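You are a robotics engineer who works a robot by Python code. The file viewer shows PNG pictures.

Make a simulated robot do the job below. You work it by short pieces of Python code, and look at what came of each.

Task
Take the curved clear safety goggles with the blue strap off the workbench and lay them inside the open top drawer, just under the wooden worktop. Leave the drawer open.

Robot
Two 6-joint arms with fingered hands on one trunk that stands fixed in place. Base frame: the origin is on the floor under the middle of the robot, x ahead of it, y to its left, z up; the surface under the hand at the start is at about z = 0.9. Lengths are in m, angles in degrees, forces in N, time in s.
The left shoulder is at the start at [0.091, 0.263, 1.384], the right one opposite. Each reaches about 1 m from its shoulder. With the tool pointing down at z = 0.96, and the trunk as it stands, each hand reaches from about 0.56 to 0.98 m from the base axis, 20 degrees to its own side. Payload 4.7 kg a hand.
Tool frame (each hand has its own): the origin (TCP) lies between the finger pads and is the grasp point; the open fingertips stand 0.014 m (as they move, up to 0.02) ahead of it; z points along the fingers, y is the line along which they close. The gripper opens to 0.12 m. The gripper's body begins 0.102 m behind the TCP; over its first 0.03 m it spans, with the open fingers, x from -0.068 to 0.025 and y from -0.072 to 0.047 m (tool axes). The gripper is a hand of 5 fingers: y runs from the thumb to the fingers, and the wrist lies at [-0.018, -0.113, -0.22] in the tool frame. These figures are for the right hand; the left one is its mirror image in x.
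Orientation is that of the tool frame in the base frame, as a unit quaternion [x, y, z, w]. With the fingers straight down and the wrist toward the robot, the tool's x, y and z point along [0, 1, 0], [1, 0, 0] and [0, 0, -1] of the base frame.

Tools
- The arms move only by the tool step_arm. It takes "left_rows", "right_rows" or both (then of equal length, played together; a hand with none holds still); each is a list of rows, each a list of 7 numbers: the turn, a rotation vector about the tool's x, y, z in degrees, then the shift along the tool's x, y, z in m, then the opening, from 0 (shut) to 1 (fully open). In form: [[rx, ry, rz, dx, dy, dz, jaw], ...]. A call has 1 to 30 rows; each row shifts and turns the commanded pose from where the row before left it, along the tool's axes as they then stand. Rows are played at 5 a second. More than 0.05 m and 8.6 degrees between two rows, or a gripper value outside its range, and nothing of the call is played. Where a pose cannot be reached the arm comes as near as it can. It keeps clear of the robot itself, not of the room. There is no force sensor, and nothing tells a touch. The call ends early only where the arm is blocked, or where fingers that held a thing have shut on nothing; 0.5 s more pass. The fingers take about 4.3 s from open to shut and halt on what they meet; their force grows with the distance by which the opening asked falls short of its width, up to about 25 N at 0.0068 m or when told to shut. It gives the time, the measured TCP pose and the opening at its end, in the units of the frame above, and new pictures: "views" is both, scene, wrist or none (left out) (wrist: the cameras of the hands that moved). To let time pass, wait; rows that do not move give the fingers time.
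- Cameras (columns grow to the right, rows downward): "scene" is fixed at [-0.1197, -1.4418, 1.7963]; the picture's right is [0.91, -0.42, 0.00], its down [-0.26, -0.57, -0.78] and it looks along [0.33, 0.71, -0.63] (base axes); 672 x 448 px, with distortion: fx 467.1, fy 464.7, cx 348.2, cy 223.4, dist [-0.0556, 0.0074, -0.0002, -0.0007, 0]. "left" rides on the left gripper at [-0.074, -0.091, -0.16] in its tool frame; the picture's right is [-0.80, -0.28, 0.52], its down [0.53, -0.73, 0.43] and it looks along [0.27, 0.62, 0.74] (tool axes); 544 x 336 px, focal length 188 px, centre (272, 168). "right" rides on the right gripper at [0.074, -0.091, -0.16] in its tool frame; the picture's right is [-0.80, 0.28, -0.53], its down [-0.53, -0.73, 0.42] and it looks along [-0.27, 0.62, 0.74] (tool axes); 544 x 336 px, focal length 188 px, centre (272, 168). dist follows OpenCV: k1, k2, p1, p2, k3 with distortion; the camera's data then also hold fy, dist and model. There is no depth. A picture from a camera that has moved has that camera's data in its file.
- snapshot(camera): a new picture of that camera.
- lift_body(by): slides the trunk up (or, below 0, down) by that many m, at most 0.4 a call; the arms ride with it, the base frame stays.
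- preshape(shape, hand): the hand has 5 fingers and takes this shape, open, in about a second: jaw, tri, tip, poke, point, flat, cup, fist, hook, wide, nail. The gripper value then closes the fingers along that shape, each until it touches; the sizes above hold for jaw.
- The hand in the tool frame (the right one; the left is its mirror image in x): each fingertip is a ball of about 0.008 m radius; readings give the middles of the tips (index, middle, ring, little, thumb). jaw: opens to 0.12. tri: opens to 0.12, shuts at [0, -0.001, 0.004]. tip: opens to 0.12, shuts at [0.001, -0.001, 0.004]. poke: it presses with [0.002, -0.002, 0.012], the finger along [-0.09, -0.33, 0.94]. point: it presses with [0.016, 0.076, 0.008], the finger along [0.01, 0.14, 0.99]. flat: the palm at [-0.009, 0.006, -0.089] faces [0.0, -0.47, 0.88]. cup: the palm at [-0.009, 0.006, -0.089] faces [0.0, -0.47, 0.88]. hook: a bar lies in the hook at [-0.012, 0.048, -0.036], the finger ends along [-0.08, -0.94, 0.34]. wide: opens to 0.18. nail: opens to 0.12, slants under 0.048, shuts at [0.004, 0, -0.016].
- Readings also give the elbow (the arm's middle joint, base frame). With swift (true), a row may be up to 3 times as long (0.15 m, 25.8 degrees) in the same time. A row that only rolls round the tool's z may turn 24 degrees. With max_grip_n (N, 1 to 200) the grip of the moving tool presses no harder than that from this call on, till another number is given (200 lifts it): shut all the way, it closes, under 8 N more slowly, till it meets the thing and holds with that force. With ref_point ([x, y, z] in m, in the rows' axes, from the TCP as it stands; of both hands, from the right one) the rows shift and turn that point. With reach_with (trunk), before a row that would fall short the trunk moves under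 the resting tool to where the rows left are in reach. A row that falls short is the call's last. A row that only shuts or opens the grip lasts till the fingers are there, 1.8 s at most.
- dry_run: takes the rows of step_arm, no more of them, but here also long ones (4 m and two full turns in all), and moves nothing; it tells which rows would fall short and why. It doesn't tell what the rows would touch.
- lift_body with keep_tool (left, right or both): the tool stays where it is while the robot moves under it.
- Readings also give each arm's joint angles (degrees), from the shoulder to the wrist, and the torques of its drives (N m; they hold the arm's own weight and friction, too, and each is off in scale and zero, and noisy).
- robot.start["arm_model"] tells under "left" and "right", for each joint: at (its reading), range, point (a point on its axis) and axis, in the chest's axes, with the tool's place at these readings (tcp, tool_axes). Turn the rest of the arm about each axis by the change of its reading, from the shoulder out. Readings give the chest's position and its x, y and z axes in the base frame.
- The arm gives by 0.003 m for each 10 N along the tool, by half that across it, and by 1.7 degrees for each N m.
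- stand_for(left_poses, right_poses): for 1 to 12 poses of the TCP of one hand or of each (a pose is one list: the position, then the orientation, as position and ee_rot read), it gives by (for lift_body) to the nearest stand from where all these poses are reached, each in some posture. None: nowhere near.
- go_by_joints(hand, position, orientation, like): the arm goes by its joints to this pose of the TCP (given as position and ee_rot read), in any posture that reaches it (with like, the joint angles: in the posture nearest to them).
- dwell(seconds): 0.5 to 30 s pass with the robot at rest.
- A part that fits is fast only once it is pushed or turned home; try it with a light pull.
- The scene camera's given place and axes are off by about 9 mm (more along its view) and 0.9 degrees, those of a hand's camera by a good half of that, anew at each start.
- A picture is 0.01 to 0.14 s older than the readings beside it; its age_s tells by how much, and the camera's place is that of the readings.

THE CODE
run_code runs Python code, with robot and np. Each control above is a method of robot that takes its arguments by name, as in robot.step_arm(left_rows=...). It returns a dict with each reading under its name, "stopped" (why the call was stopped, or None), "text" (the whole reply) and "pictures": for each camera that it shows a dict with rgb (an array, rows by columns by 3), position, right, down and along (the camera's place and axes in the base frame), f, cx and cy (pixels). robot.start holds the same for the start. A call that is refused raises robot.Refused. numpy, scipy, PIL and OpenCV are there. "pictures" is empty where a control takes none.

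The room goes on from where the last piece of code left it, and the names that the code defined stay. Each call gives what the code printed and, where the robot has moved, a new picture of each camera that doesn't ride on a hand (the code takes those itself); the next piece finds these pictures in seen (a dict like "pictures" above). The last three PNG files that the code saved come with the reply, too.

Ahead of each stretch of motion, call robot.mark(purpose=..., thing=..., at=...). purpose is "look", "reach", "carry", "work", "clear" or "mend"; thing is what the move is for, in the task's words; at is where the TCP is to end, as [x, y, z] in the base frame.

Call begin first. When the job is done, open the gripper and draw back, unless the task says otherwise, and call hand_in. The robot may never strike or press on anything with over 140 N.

Request:
begin()

```text
The code runs in /workdir/runs/start0.
clock: 0.0
left_position: [0.7037, -0.0812, 1.2488]
left_ee_rot: [0.707, 0.707, 0.0, -0.002]
left_grip_width: 0.1198
left_shape: jaw
left_fingertips: [[-0.0073, 0.0673, 0.0035], [0.0128, 0.0675, 0.0054], [0.0332, 0.0694, 0.0002], [0.0509, 0.0674, -0.0227], [-0.0001, -0.0689, 0.0035]]
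left_joint angles: [67.3, -18.6, 0.0, 86.5, -19.6, -114.6, 19.5]
left_joint torques: [23.74, 1.94, -0.42, 4.2, -0.62, 1.67, -0.08]
left_elbow: [0.4222, 0.0533, 1.2116]
right_position: [0.4509, -0.5492, 1.072]
right_ee_rot: [0.707, 0.707, -0.001, -0.001]
right_grip_width: 0.1196
right_shape: jaw
right_fingertips: [[0.0077, 0.0683, 0.0044], [-0.0126, 0.0677, 0.0049], [-0.0329, 0.0691, -0.0002], [-0.0514, 0.0662, -0.0223], [-0.0002, -0.0693, 0.0028]]
right_joint angles: [-25.7, 101.3, 0.0, 125.9, 51.2, -34.9, 55.1]
right_joint torques: [7.42, 14.32, 0.03, 0.67, -0.58, 0.91, 0.08]
right_elbow: [0.0655, -0.6876, 1.4484]
trunk travel left (down, up): [-0.847, 0.093]
chest position: [0.0046, -0.0046, 1.3698]
chest axes: [[1.0, -0.0004, -0.0035], [0.0004, 1.0, 0.0031], [0.0035, -0.0031, 1.0]]
at 0 s; pictures: scene
```

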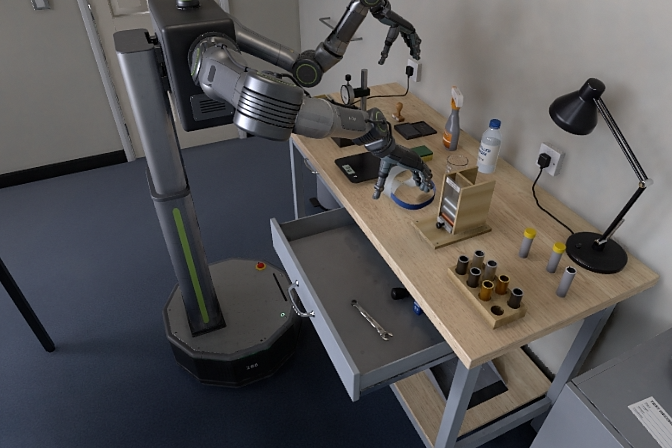

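```python
from PIL import Image
import cv2
print(robot.start.keys())
print(robot.start['arm_model'])
P={}
for c in ['scene','left','right']:
    r=robot.snapshot(camera=c)
    p=r['pictures'][c]; P[c]=p
    print(c,{k:v for k,v in p.items() if k!='rgb'})
    im=Image.fromarray(p['rgb']); im=im.resize((im.width*2,im.height*2),Image.LANCZOS); im.save(c+'.png')
```

```text
dict_keys(['stopped', 'text', 'clock', 'left_position', 'left_ee_rot', 'left_grip_width', 'left_shape', 'left_fingertips', 'left_joint angles', 'left_joint torques', 'left_elbow', 'right_position', 'right_ee_rot', 'right_grip_width', 'right_shape', 'right_fingertips', 'right_joint angles', 'right_joint torques', 'right_elbow', 'trunk travel left (down, up)', 'chest position', 'chest axes', 'pictures', 'arm_model'])
{'left': {'at': [67.31, -18.64, 0.0, 86.45, -19.63, -114.65, 19.45], 'range': [[-66.0, 170.0], [-23.0, 147.0], [0.0, 0.0], [2.0, 144.0], [-164.0, 164.0], [-115.0, 115.0], [-172.0, 172.0]], 'point': [[0.0652, 0.1955, 0.0], [0.0858, 0.2671, 0.0129], [0.1818, 0.2071, -0.047], [0.4182, 0.0584, -0.1581], [0.4864, 0.0127, -0.086], [0.5813, -0.0535, 0.1031], [0.6147, -0.0537, 0.0594]], 'axis': [[0.001, -0.9562, -0.2926], [0.3826, -0.2699, 0.8836], [0.0, 0.0, 0.0], [-0.54, -0.8414, -0.0232], [-0.4283, 0.2984, -0.853], [-0.2652, -0.9439, -0.1971], [-0.6066, 0.0044, 0.795]], 'slides': [False, False, False, False, False, False, False], 'tcp': [0.6961, -0.0725, -0.1164], 'tool_axes': [[0.0004, 1.0, -0.0052], [1.0, -0.0004, 0.006], [0.006, -0.0052, -1.0]]}, 'right': {'at': [-25.75, 101.28, 0.0, 125.87, 51.16, -34.94, 55.11], 'range': [[-66.0, 170.0], [-23.0, 147.0], [0.0, 0.0], [2.0, 144.0], [-164.0, 164.0], [-115.0, 115.0], [-172.0, 172.0]], 'point': [[0.0652, -0.187, 0.0011], [0.0555, -0.2619, 0.0035], [0.0497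, -0.3871, 0.0301], [0.0653, -0.6833, 0.0791], [0.1603, -0.6626, 0.0292], [0.3283, -0.559, -0.0718], [0.3616, -0.5592, -0.1155]], 'axis': [[-0.001, -0.9544, 0.2985], [-0.9022, 0.1297, 0.4115], [0.0, 0.0, 0.0], [0.429, 0.1692, 0.8873], [0.7577, 0.4674, -0.4555], [0.6521, -0.5697, 0.5001], [0.6064, -0.0039, -0.7951]], 'slides': [False, False, False, False, False, False, False], 'tcp': [0.443, -0.5422, -0.2915], 'tool_axes': [[0.0002, 1.0, -0.0048], [1.0, -0.0002, 0.0058], [0.0058, -0.0048, -1.0]]}}
scene {'position': array([-0.1197, -1.4418,  1.7963]), 'right': array([ 0.909 , -0.4168,  0.    ]), 'down': array([-0.2609, -0.5689, -0.7799]), 'along': array([ 0.325 ,  0.7089, -0.6259]), 'f': 467.1, 'cx': 348.2, 'cy': 223.4, 'fy': 464.7, 'dist': array([-0.0556,  0.0074, -0.0002, -0.0007,  0.    ]), 'model': 'radial', 'age_s': 0.069}
left {'position': array([ 0.6157, -0.1544,  1.4091]), 'right': array([-0.2803, -0.8034, -0.5255]), 'down': array([-0.7315,  0.5332, -0.4249]), 'along': array([ 0.6214,  0.2653, -0.7371]), 'f': 188.4, 'cx': 272.0, 'cy': 168.0, 'age_s': 0.036}
right {'position': array([ 0.3592, -0.4743,  1.2329]), 'right': array([ 0.2802, -0.8036,  0.525 ]), 'down': array([-0.7324, -0.5325, -0.4242]), 'along': array([ 0.6205, -0.2657, -0.7378]), 'f': 188.4, 'cx': 272.0, 'cy': 168.0, 'age_s': 0.017}
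at 0 s; pictures: scene.png, left.png, right.png
```

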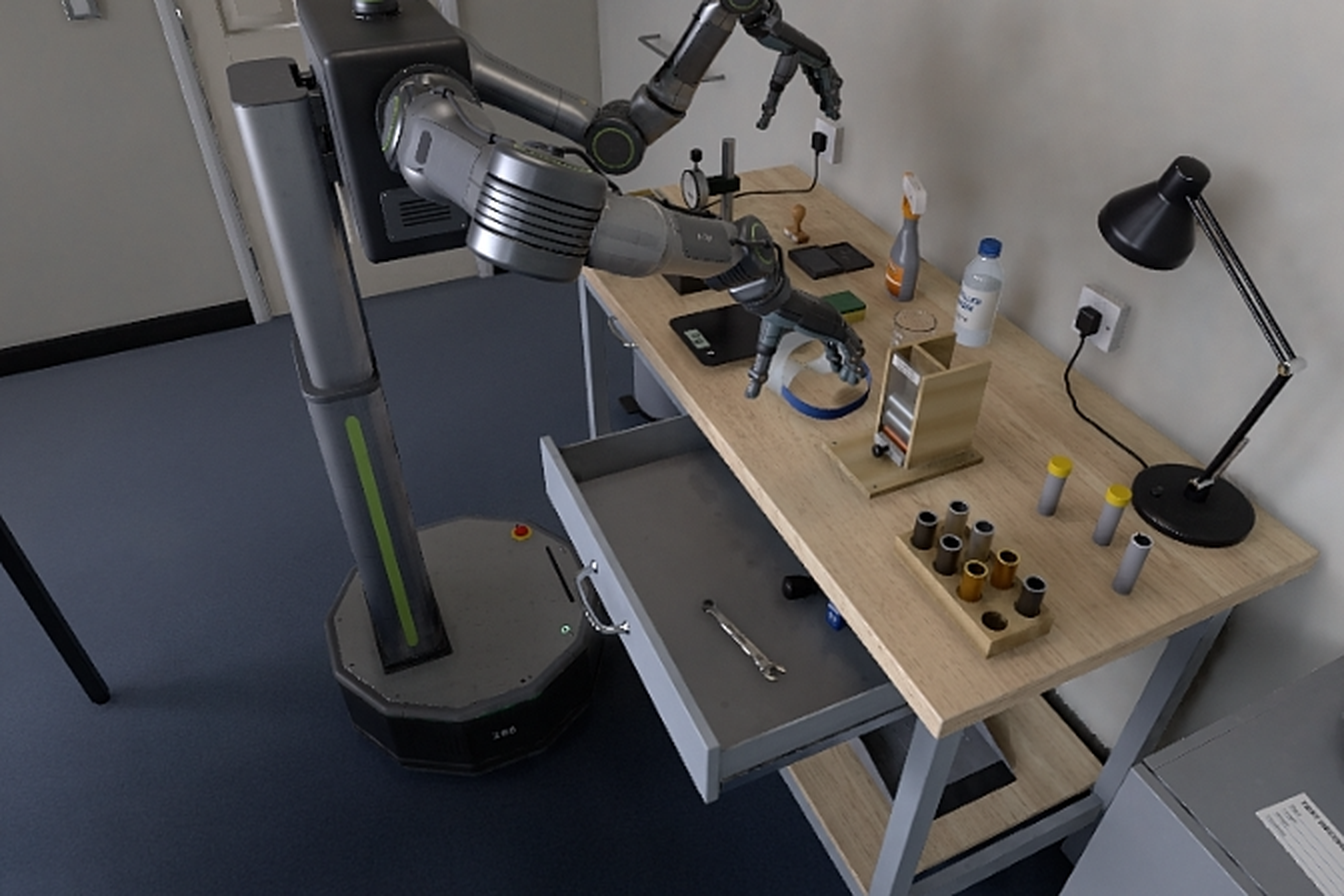

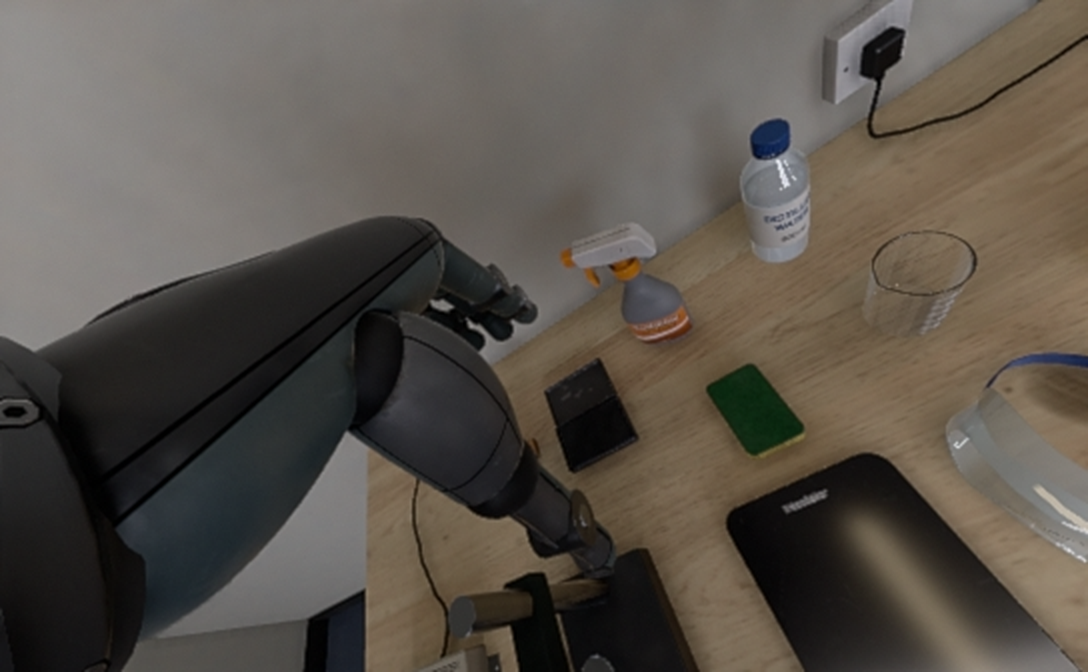

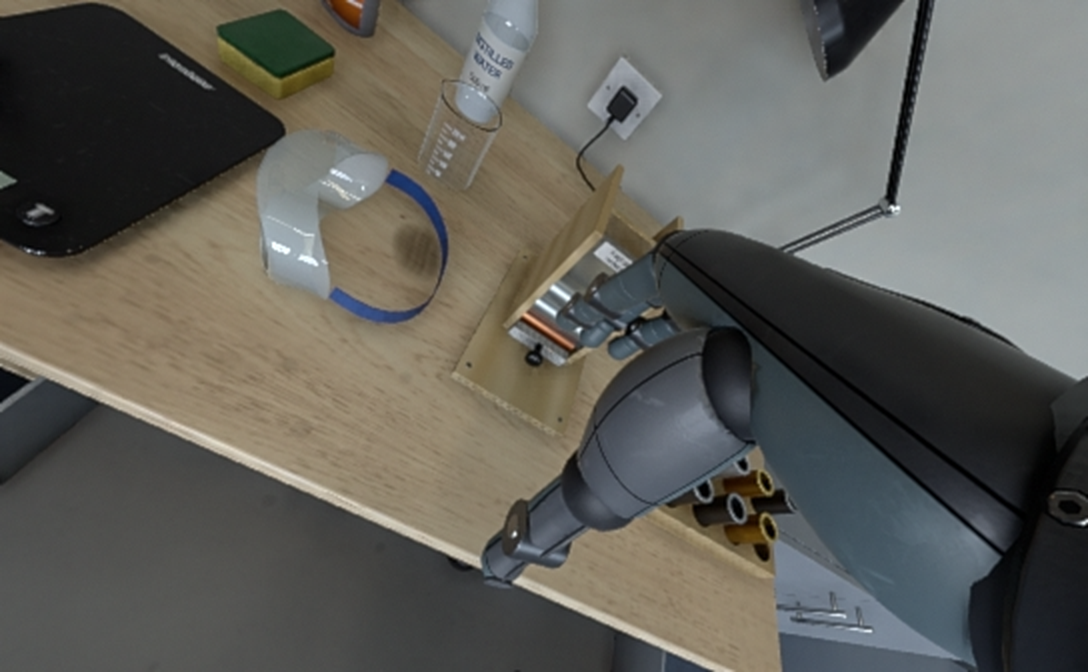

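```python
def ray(p,u,v):
    if 'dist' in p and p.get('dist') is not None:
        K=np.array([[p['f'],0,p['cx']],[0,p['fy'],p['cy']],[0,0,1]])
        x,y=cv2.undistortPoints(np.array([[[u,v]]],float),K,np.array(p['dist']))[0,0]
    else:
        x,y=(u-p['cx'])/p['f'],(v-p['cy'])/p['f']
    d=np.array(p['along'])+x*np.array(p['right'])+y*np.array(p['down'])
    return np.array(p['position']),d/np.linalg.norm(d)
def onz(p,u,v,z):
    o,d=ray(p,u,v); return o+d*(z-o[2])/d[2]
def proj(p,X):
    X=np.atleast_2d(X)-np.array(p['position'])
    c=np.stack([X@p['right'],X@p['down'],X@p['along']],1)
    x,y=c[:,0]/c[:,2],c[:,1]/c[:,2]
    if p.get('dist') is not None:
        k1,k2,p1,p2,k3=p['dist']; r2=x*x+y*y; s=1+k1*r2+k2*r2*r2
        x,y=x*s+2*p1*x*y+p2*(r2+2*x*x),y*s+p1*(r2+2*y*y)+2*p2*x*y
    return np.stack([p['cx']+p['f']*x,p['cy']+p.get('fy',p['f'])*y],1)
def tri(*obs):
    A=np.zeros((3,3));b=np.zeros(3);R=[]
    for p,u,v in obs:
        o,d=ray(p,u,v);M=np.eye(3)-np.outer(d,d);A+=M;b+=M@o;R.append((o,M))
    X=np.linalg.solve(A,b)
    return X.round(4),[round(float(np.linalg.norm(M@(X-o))),4) for o,M in R]
def crop(p,box,s,name,grid=10):
    from PIL import ImageDraw
    im=Image.fromarray(p['rgb']).crop(box); im=im.resize((im.width*s,im.height*s),Image.BICUBIC)
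    d=ImageDraw.Draw(im)
    for u in range((box[0]//grid+1)*grid,box[2],grid):
        x=(u-box[0]+.5)*s; d.line([(x,0),(x,8)],fill='red'); d.text((x-8,9),str(u),fill='red')
    for v in range((box[1]//grid+1)*grid,box[3],grid):
        y=(v-box[1]+.5)*s; d.line([(0,y),(8,y)],fill='red'); d.text((10,y-5),str(v),fill='red')
    im.save(name); return im
crop(P['scene'],(360,140,470,230),9,'a.png')
crop(P['right'],(110,45,250,175),7,'b.png')
crop(P['left'],(424,160,544,300),7,'c.png')
```

```text
at 0 s; pictures: a.png, b.png, c.png
```

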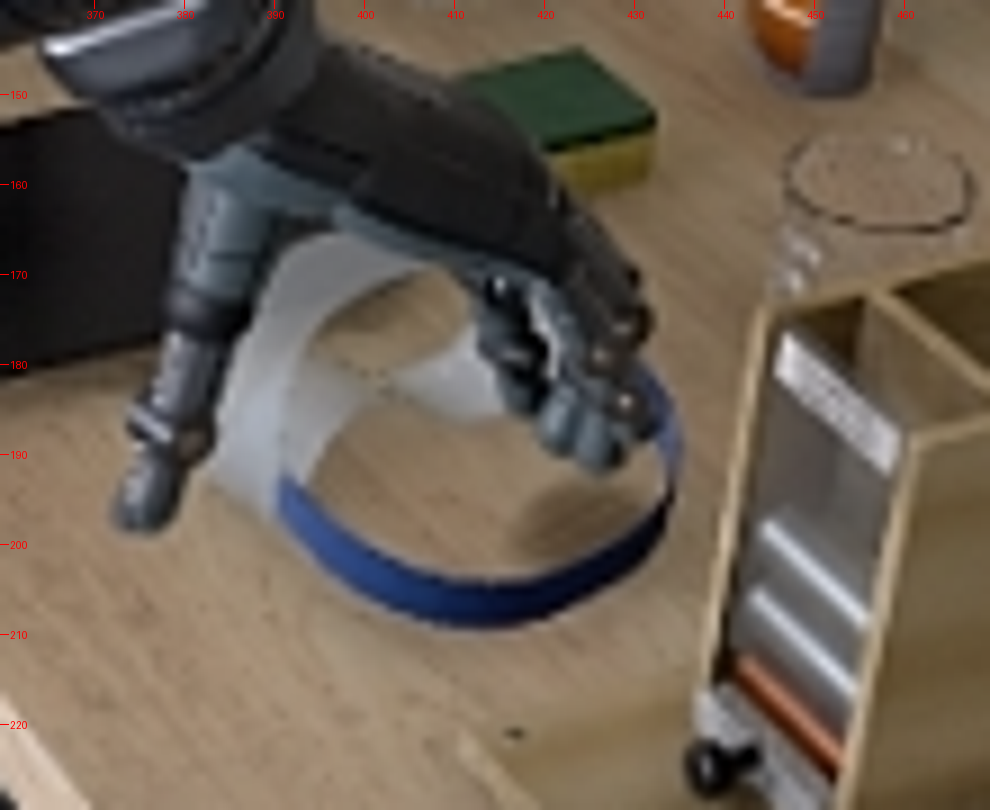

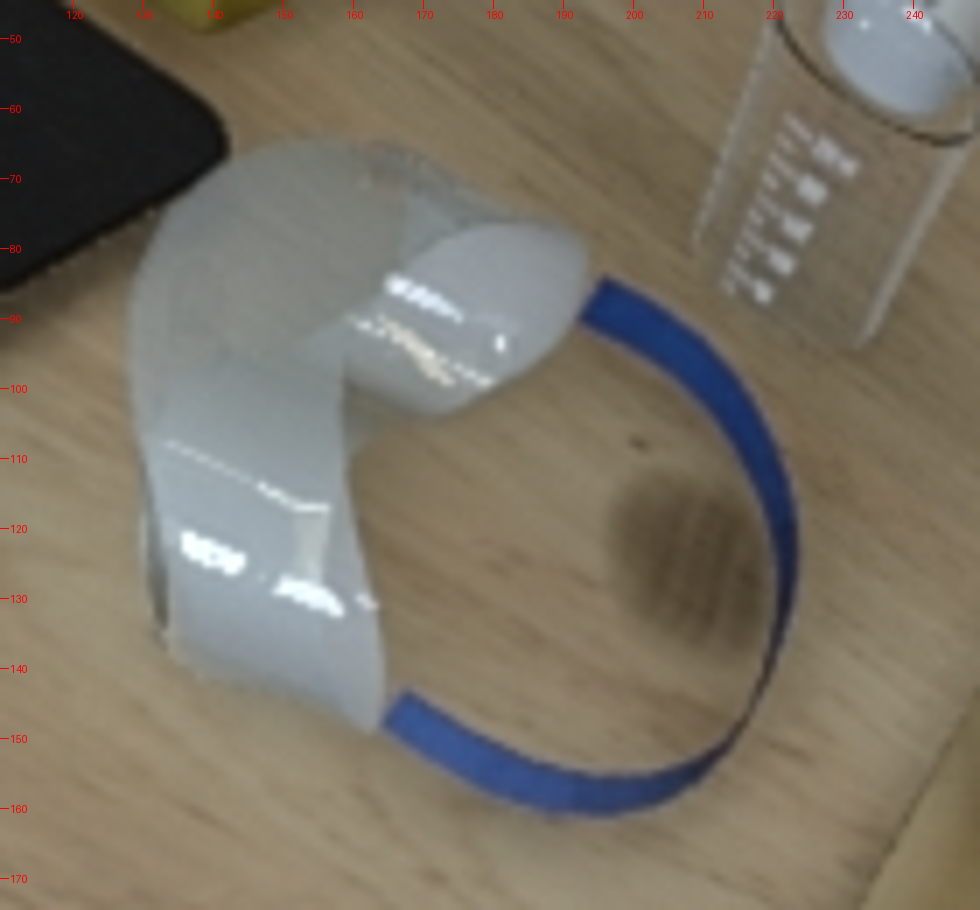

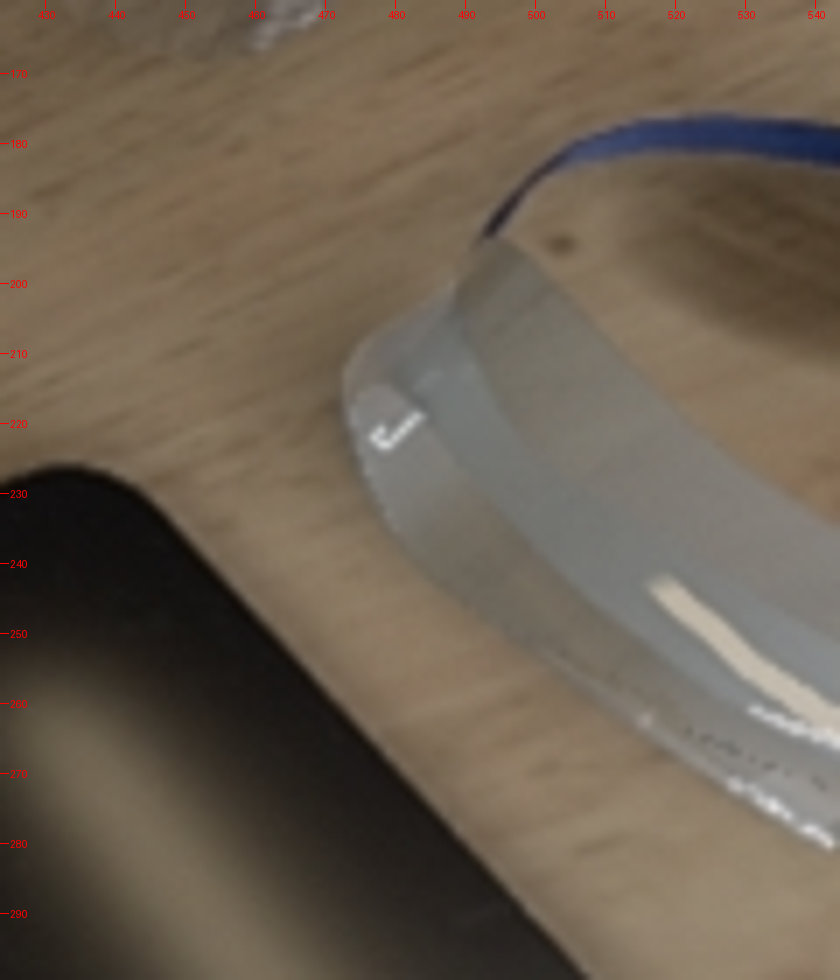

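```python
S,L,R=P['scene'],P['left'],P['right']
print('strap near',tri((S,391,194.5),(R,166,146)))
print('strap far',tri((R,194.5,87),(L,493,193)))
print('spot',tri((R,200.5,107.7),(L,503.5,194.5)))
print('screw',tri((S,416.7,221),(R,234.3,182.3)))
print('sponge',tri((S,424,144.8),(R,140.5,4.5),(L,375.5,181.5)),tri((S,432.5,152),(R,167.5,24.5),(L,402,214)))
def ortho(p,z,x0,x1,y0,y1,res,name=None):
    from PIL import ImageDraw
    xs=np.arange(x1,x0,-res); ys=np.arange(y1,y0,-res)
    X,Y=np.meshgrid(xs,ys,indexing='ij')
    pts=np.stack([X.ravel(),Y.ravel(),np.full(X.size,z)],1)
    uv=proj(p,pts); dep=(pts-p['position'])@p['along']; uv[dep<0.02]=-10
    uv=uv.reshape(*X.shape,2).astype(np.float32)
    im=Image.fromarray(cv2.remap(p['rgb'],uv[...,0],uv[...,1],cv2.INTER_CUBIC))
    d=ImageDraw.Draw(im,'RGBA')
    for x in np.arange(np.ceil(x0/.05)*.05,x1,.05):
        r=(x1-x)/res; d.line([(0,r),(im.width,r)],fill=(255,0,0,70)); d.text((2,r),'%.2f'%x,fill='yellow')
    for y in np.arange(np.ceil(y0/.05)*.05,y1,.05):
        c=(y1-y)/res; d.line([(c,0),(c,im.height)],fill=(255,0,0,70)); d.text((c,2),'%.2f'%y,fill='yellow')
    if name: im.save(name)
    return im
ortho(S,0.9,0.1,1.0,-1.05,0.1,0.001,'a.png')
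ortho(R,0.9,0.1,1.0,-1.05,0.1,0.001,'b.png')
ortho(L,0.9,0.1,1.0,-1.05,0.1,0.001,'c.png')
```

```text
strap near (array([ 0.5114, -0.402 ,  0.9479]), [0.0059, 0.0059])
strap far (array([ 0.6815, -0.3596,  0.9305]), [0.0008, 0.0008])
spot (array([ 0.6777, -0.3856,  0.8926]), [0.0005, 0.0005])
screw (array([ 0.5336, -0.5248,  0.9221]), [0.0055, 0.0055])
sponge (array([ 0.7664, -0.1984,  0.9638]), [0.012, 0.0143, 0.026]) (array([ 0.7396, -0.2381,  0.9568]), [0.0205, 0.0175, 0.0374])
at 0 s; pictures: a.png, b.png, c.png
```

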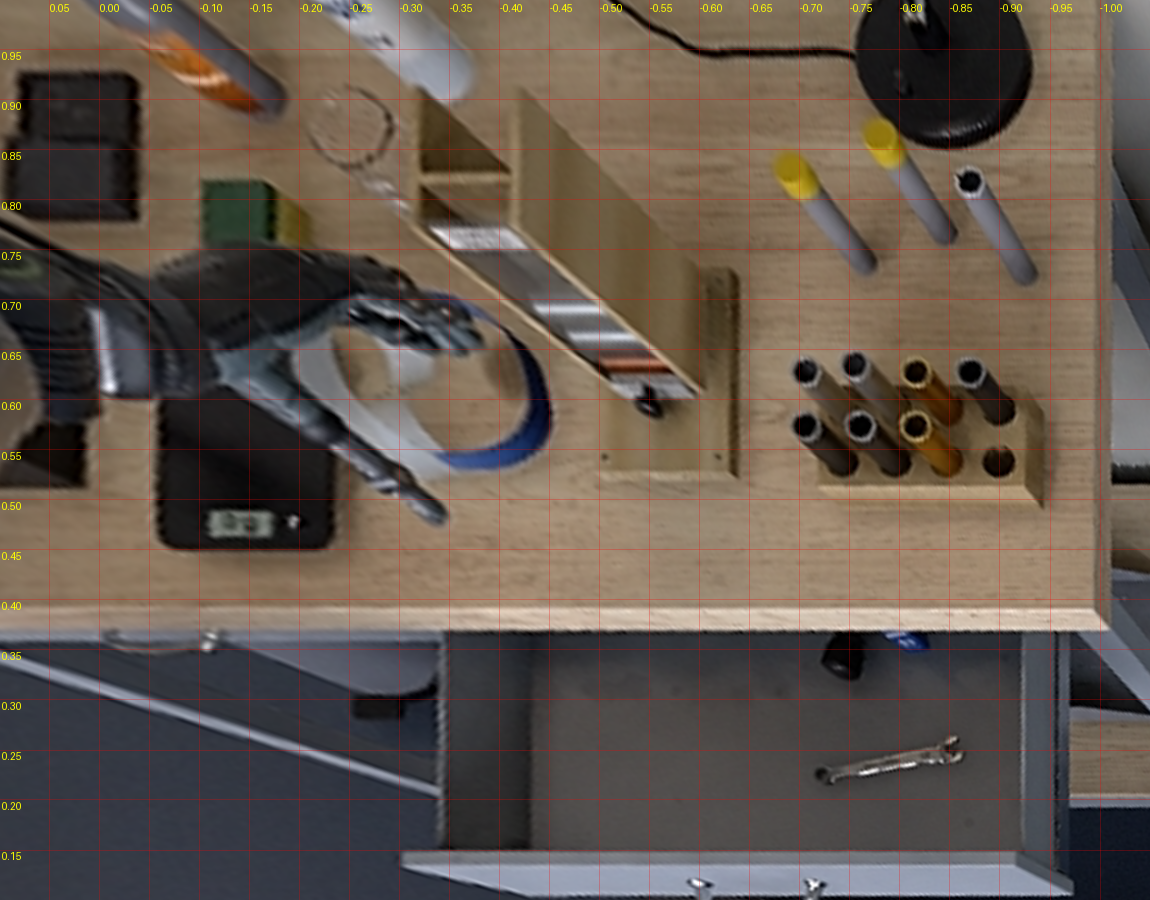

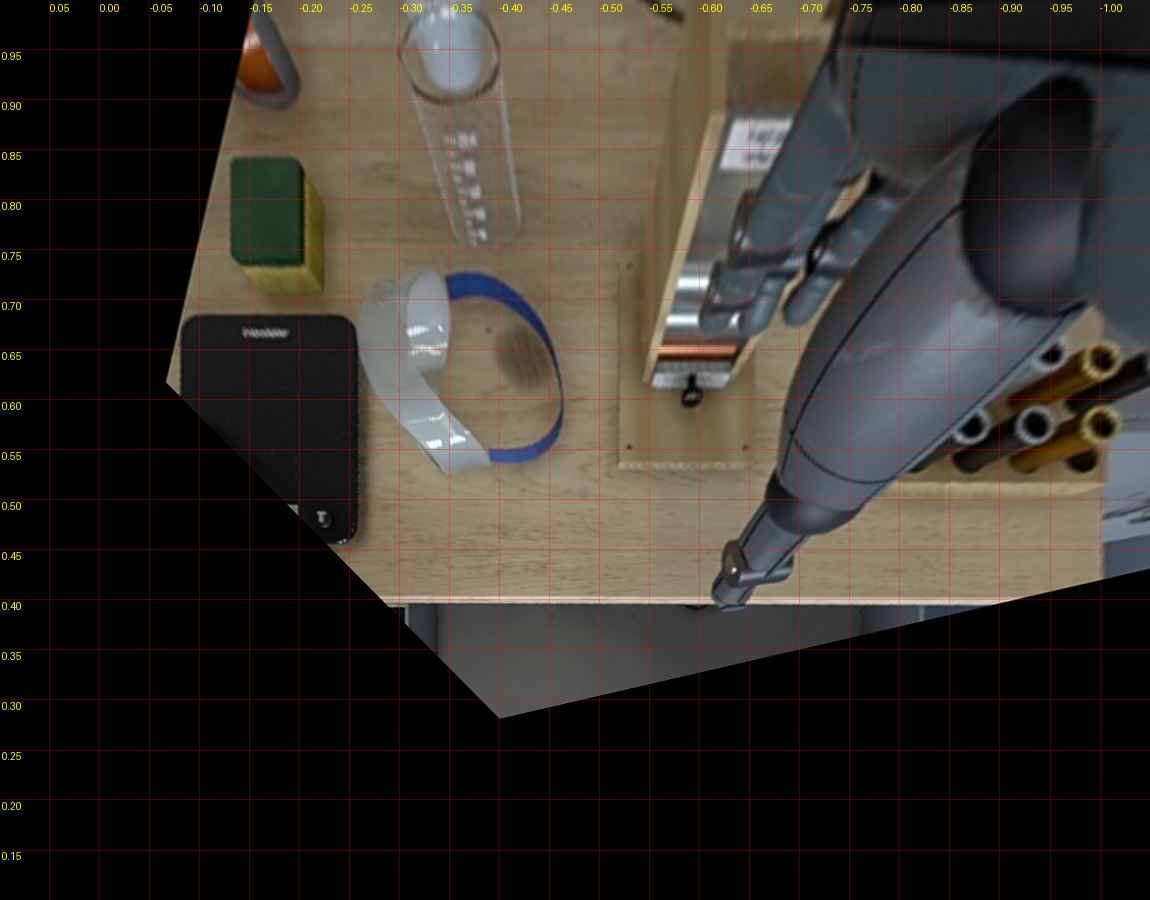

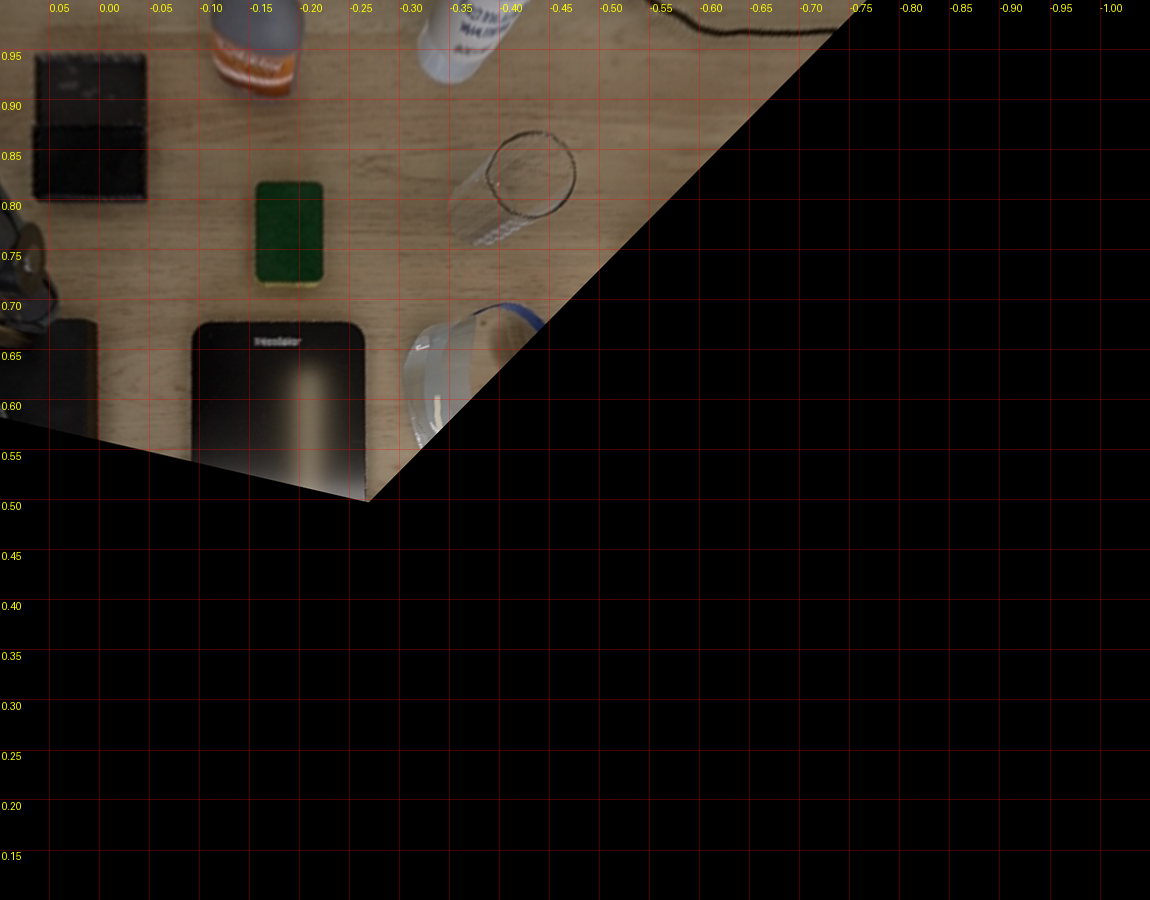

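```python
from scipy.spatial.transform import Rotation as Rot
from scipy.optimize import least_squares
def o2p(p,c,r): return proj(p,[1.0-r/1000,0.1-c/1000,0.9])[0]
C={'S':S,'R':R,'L':L}
T=[dict(S=(605,457),R=(629,447)),dict(S=(718,457),R=(745,447)),dict(S=(293,522),R=(322,517)),
dict(S=(202,181),R=(232,157),L=(256,182)),dict(S=(275,181),R=(303,157),L=(323,182)),
dict(S=(351,127),R=(449,52),L=(531,174)),dict(S=(136,72),L=(147,55)),dict(S=(139,221),L=(146,202)),dict(S=(648,403),R=(691,396)),dict(R=(490,329),L=(483,323)),dict(R=(266,333),L=(278,341)),dict(S=(916,371),R=(1103,358)),dict(S=(915,426),R=(1102,425)),dict(S=(861,426),R=(1036,425))]
T=[{k:o2p(C[k],*v) for k,v in t.items()} for t in T]
T.append(dict(S=(495,122.5),L=(385,66.5))) # bottle cap
T.append(dict(S=(544,160),L=(441,26),R=(311,51))) # plug
st=robot.start
def tips(r,h): return np.array(r[h+'_position'])+Rot.from_quat(r[h+'_ee_rot']).apply(r[h+'_fingertips'])
print(proj(S,tips(st,'right')),proj(S,tips(st,'left')),proj(R,tips(st,'right')),proj(L,tips(st,'left')))
crop(S,(365,20,435,80),10,'a.png');crop(R,(225,125,345,305),5,'b.png');crop(S,(255,190,485,415),5,'c.png')
```

```text
[[421.76600818 184.07263723]
 [425.43993737 187.99508431]
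 [430.0420028  190.15295921]
 [433.78201315 187.18502268]
 [379.45437466 196.81993189]] [[419.51659188  57.8999593 ]
 [416.47024758  56.61136966]
 [414.02892062  53.25414337]
 [411.48141585  45.29252103]
 [383.602127    62.69338649]] [[281.40820934 159.18870791]
 [293.43380625 168.21036245]
 [307.99416009 174.01137343]
 [330.69504225 176.40365947]
 [248.56627595 281.35698696]] [[263.74434772 160.9710464 ]
 [252.09864249 170.02533418]
 [237.15538971 175.58116773]
 [214.17319944 176.89099534]
 [299.15513547 285.28561764]]
at 0 s; pictures: a.png, b.png, c.png
```

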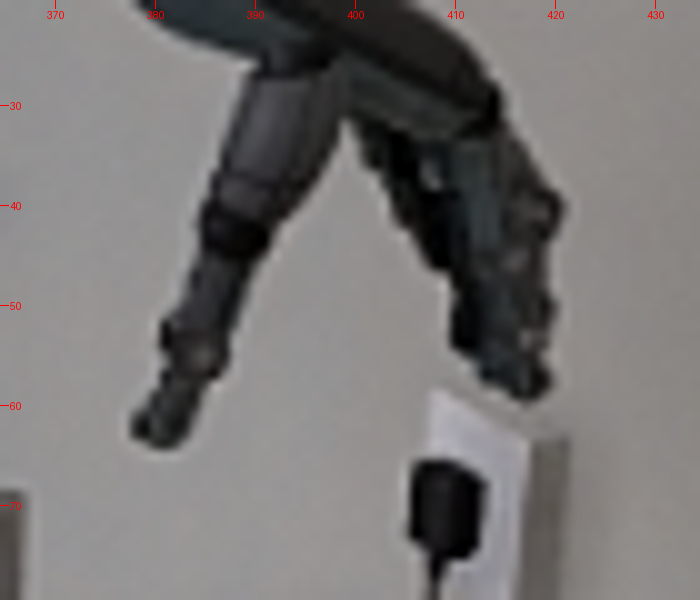

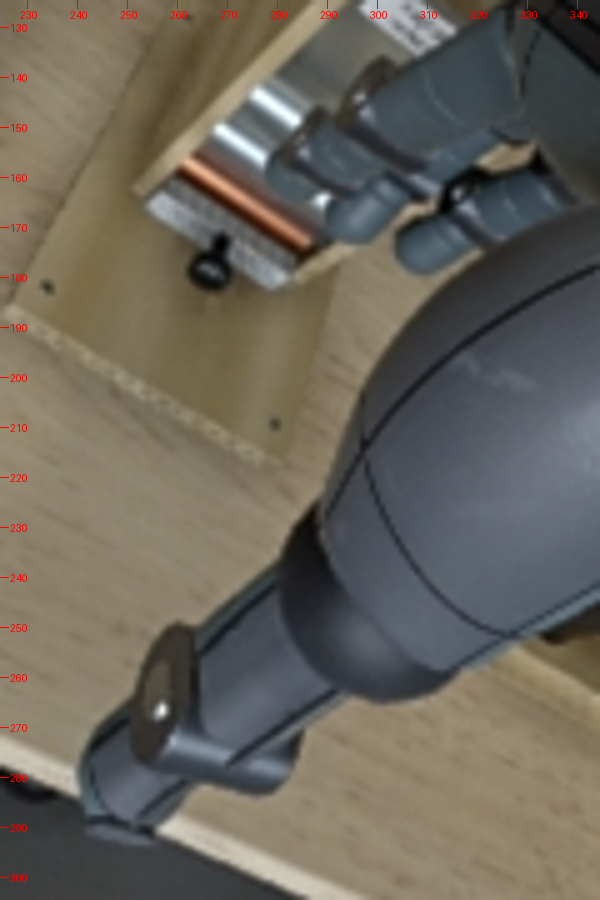

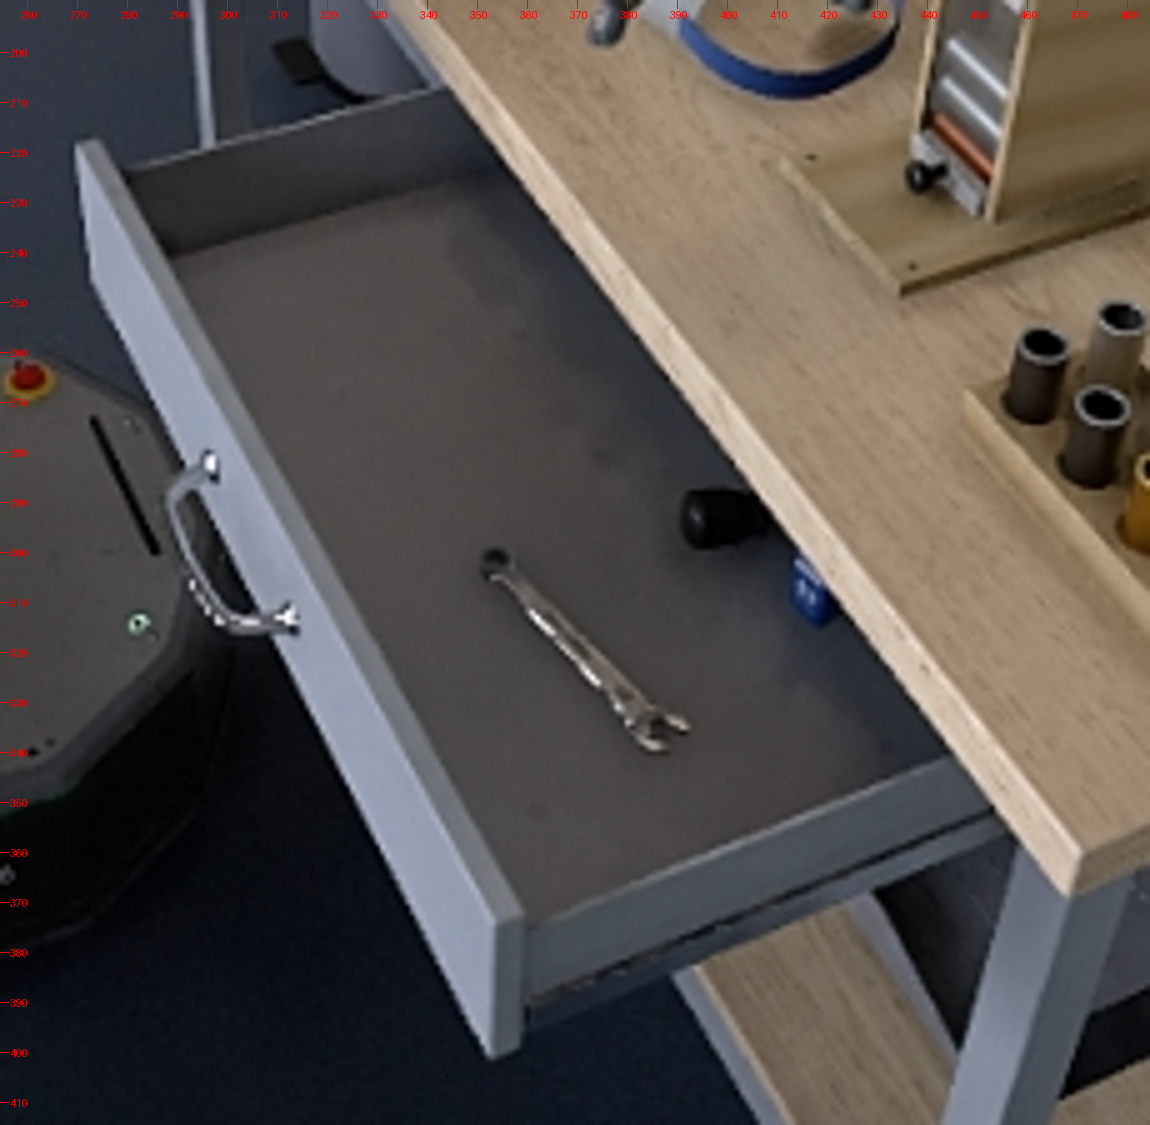

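```python
def adj(p,x):
    q=dict(p); M=np.stack([p['right'],p['down'],p['along']],1); M2=M@Rot.from_rotvec(x[3:6]).as_matrix()
    q['position']=p['position']+M@x[:3]; q['right'],q['down'],q['along']=M2.T
    return q
X0=[tri(*[(C[k],*v) for k,v in t.items()])[0] for t in T]
tr,tl=tips(st,'right'),tips(st,'left')
known=[('S',tr[4],(375.8,195.3)),('S',tl[4],(380.8,61.4)),('S',tr[2],(426,189.2)),('R',tr[1],(294.5,168.3)),('R',tr[2],(308.3,174.3)),('R',tr[0],(282.3,159.3))]
def res(x):
    cs={k:adj(C[k],x[6*i:6*i+6]) for i,k in enumerate('SRL')}
    r=[]
    for i,(s1,s2) in enumerate([(.007,.01),(.004,.006),(.004,.006)]):
        r+=list(x[6*i:6*i+3]/s1)+list(x[6*i+3:6*i+6]/s2)
    for j,t in enumerate(T):
        for k,v in t.items(): r+=list((proj(cs[k],x[18+3*j:21+3*j])[0]-v)/.7)
    for k,X,v in known: r+=list((proj(cs[k],X)[0]-v)/1.0)
    return np.array(r)
sol=least_squares(res,np.r_[np.zeros(18),np.ravel(X0)],loss='soft_l1')
print(sol.x[:18].reshape(3,6).round(4)); print(sol.x[18:].reshape(-1,3).round(3)); print(np.abs(sol.fun).max())
xS,xR,xL=sol.x[:18].reshape(3,6)
S2,R2,L2=adj(S,xS),adj(R,xR),adj(L,xL)
print('strap near',tri((S2,391,194.5),(R2,166,146)))
print('strap far',tri((R2,194.5,87),(L2,493,193)))
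# drawer: lines along x seen by both cameras
def linex(a,b):
    o1,d1=ray(*a);o2,d2=ray(*b)
    t=np.linalg.solve(np.array([d1[1:],-d2[1:]]).T,(o2-o1)[1:]); return (o1+t[0]*d1).round(3),(o2+t[1]*d2).round(3)
print('left wall top',linex((S2,310,215.3),(R2,10,197.5)))
print('left wall foot',linex((S2,310,235),(R2,25,221)))
for z in [.9,.86,.84,.82]:
    print(z,[onz(S2,u,v,z).round(3) for u,v in [(274,217.7),(358.5,372.5),(280,223.5),(359.5,376),(470.5,360)]])
crop(R,(0,160,100,260),8,'a.png')
```

```text
[[-0.0022  0.001  -0.0014 -0.0027  0.0109 -0.0073]
 [-0.0002 -0.0003 -0.0011 -0.0007 -0.004  -0.0006]
 [ 0.0016  0.0023 -0.0022 -0.0022  0.0029 -0.0003]]
[[ 0.546 -0.526  0.91 ]
 [ 0.545 -0.637  0.911]
 [ 0.474 -0.234  0.92 ]
 [ 0.801 -0.158  0.928]
 [ 0.803 -0.222  0.926]
 [ 0.783 -0.382  0.992]
 [ 0.939 -0.049  0.901]
 [ 0.794 -0.047  0.897]
 [ 0.587 -0.581  0.923]
 [ 0.673 -0.387  0.896]
 [ 0.652 -0.178  0.916]
 [ 0.575 -0.877  0.977]
 [ 0.524 -0.877  0.977]
 [ 0.524 -0.827  0.977]
 [ 0.942 -0.352  1.086]
 [ 1.015 -0.531  1.019]]
1.0942884802037514
strap near (array([ 0.5253, -0.3965,  0.9323]), [0.0002, 0.0002])
strap far (array([ 0.6759, -0.3592,  0.9346]), [0.0009, 0.0009])
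left wall top (array([ 0.292, -0.271,  0.832]), array([ 0.388, -0.271,  0.832]))
left wall foot (array([ 0.289, -0.271,  0.745]), array([ 0.372, -0.271,  0.745]))
0.9 [array([ 0.157, -0.32 ,  0.9  ]), array([ 0.155, -0.924,  0.9  ]), array([ 0.164, -0.355,  0.9  ]), array([ 0.153, -0.933,  0.9  ]), array([ 0.4  , -1.001,  0.9  ])]
0.86 [array([ 0.169, -0.27 ,  0.86 ]), array([ 0.167, -0.901,  0.86 ]), array([ 0.177, -0.307,  0.86 ]), array([ 0.166, -0.91 ,  0.86 ]), array([ 0.423, -0.981,  0.86 ])]
0.84 [array([ 0.175, -0.245,  0.84 ]), array([ 0.174, -0.889,  0.84 ]), array([ 0.184, -0.282,  0.84 ]), array([ 0.172, -0.899,  0.84 ]), array([ 0.435, -0.971,  0.84 ])]
0.82 [array([ 0.181, -0.22 ,  0.82 ]), array([ 0.18 , -0.878,  0.82 ]), array([ 0.19 , -0.258,  0.82 ]), array([ 0.178, -0.887,  0.82 ]), array([ 0.446, -0.961,  0.82 ])]
at 0 s; pictures: a.png
```

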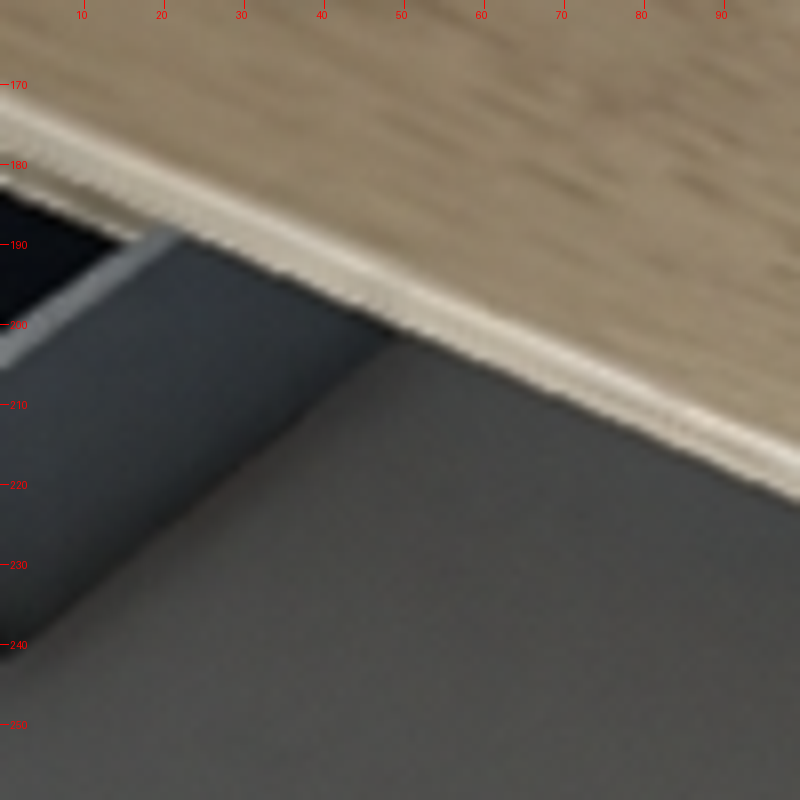

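```python
def multi(ps,z,box,res,name):
    ims=[ortho(p,z,*box,res) for p in ps]
    W=Image.new('RGB',(sum(i.width for i in ims),ims[0].height)); x=0
    for i in ims: W.paste(i,(x,0)); x+=i.width
    W.save(name)
multi([S2,R2,L2],0.965,(0.48,0.74,-0.5,-0.25),0.0005,'a.png')
multi([S2,R2,L2],0.933,(0.48,0.74,-0.5,-0.25),0.0005,'b.png')
print('dispenser top',tri((S2,444.5,173.5),(R2,301,114)), onz(S2,444.5,173.5,1.07),onz(S2,476,167,1.07))
def pose_R(yaw,tilt=0,roll=0):
    # yaw: direction of tool y (thumb->fingers) from base x
    R0=Rot.from_matrix(np.array([[0,1,0],[1,0,0],[0,0,-1]]).T)
    return Rot.from_euler('z',yaw,degrees=True)*R0*Rot.from_euler('xy',[tilt,roll],degrees=True)
for yaw,yaw2 in [(104,90),(-76,-90),(104,0),(-76,0)]:
    ps=[[.588,-.33,.94,*pose_R(yaw).as_quat()],[.588,-.33,1.03,*pose_R(yaw).as_quat()],[.29,-.42,1.0,*pose_R(yaw2).as_quat()],[.29,-.42,.79,*pose_R(yaw2).as_quat()]]
    print(yaw,yaw2,robot.stand_for(right_poses=ps)['text'])
    for p in ps: print('   ',robot.stand_for(right_poses=[p])['text'])
```

```text
dispenser top (array([ 0.6088, -0.5412,  1.0777]), [0.0015, 0.0015]) [ 0.61460306 -0.53338869  1.07      ] [ 0.72120514 -0.54096153  1.07      ]
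104 90 by: None
    by: 0.0
    by: None
    by: 0.0
    by: 0.0
-76 -90 by: None
    by: 0.0
    by: None
    by: None
    by: 0.0
104 0 by: None
    by: 0.0
    by: None
    by: -0.6
    by: 0.0
-76 0 by: None
    by: 0.0
    by: None
    by: -0.6
    by: 0.0
at 0 s; pictures: scene, a.png, b.png
```

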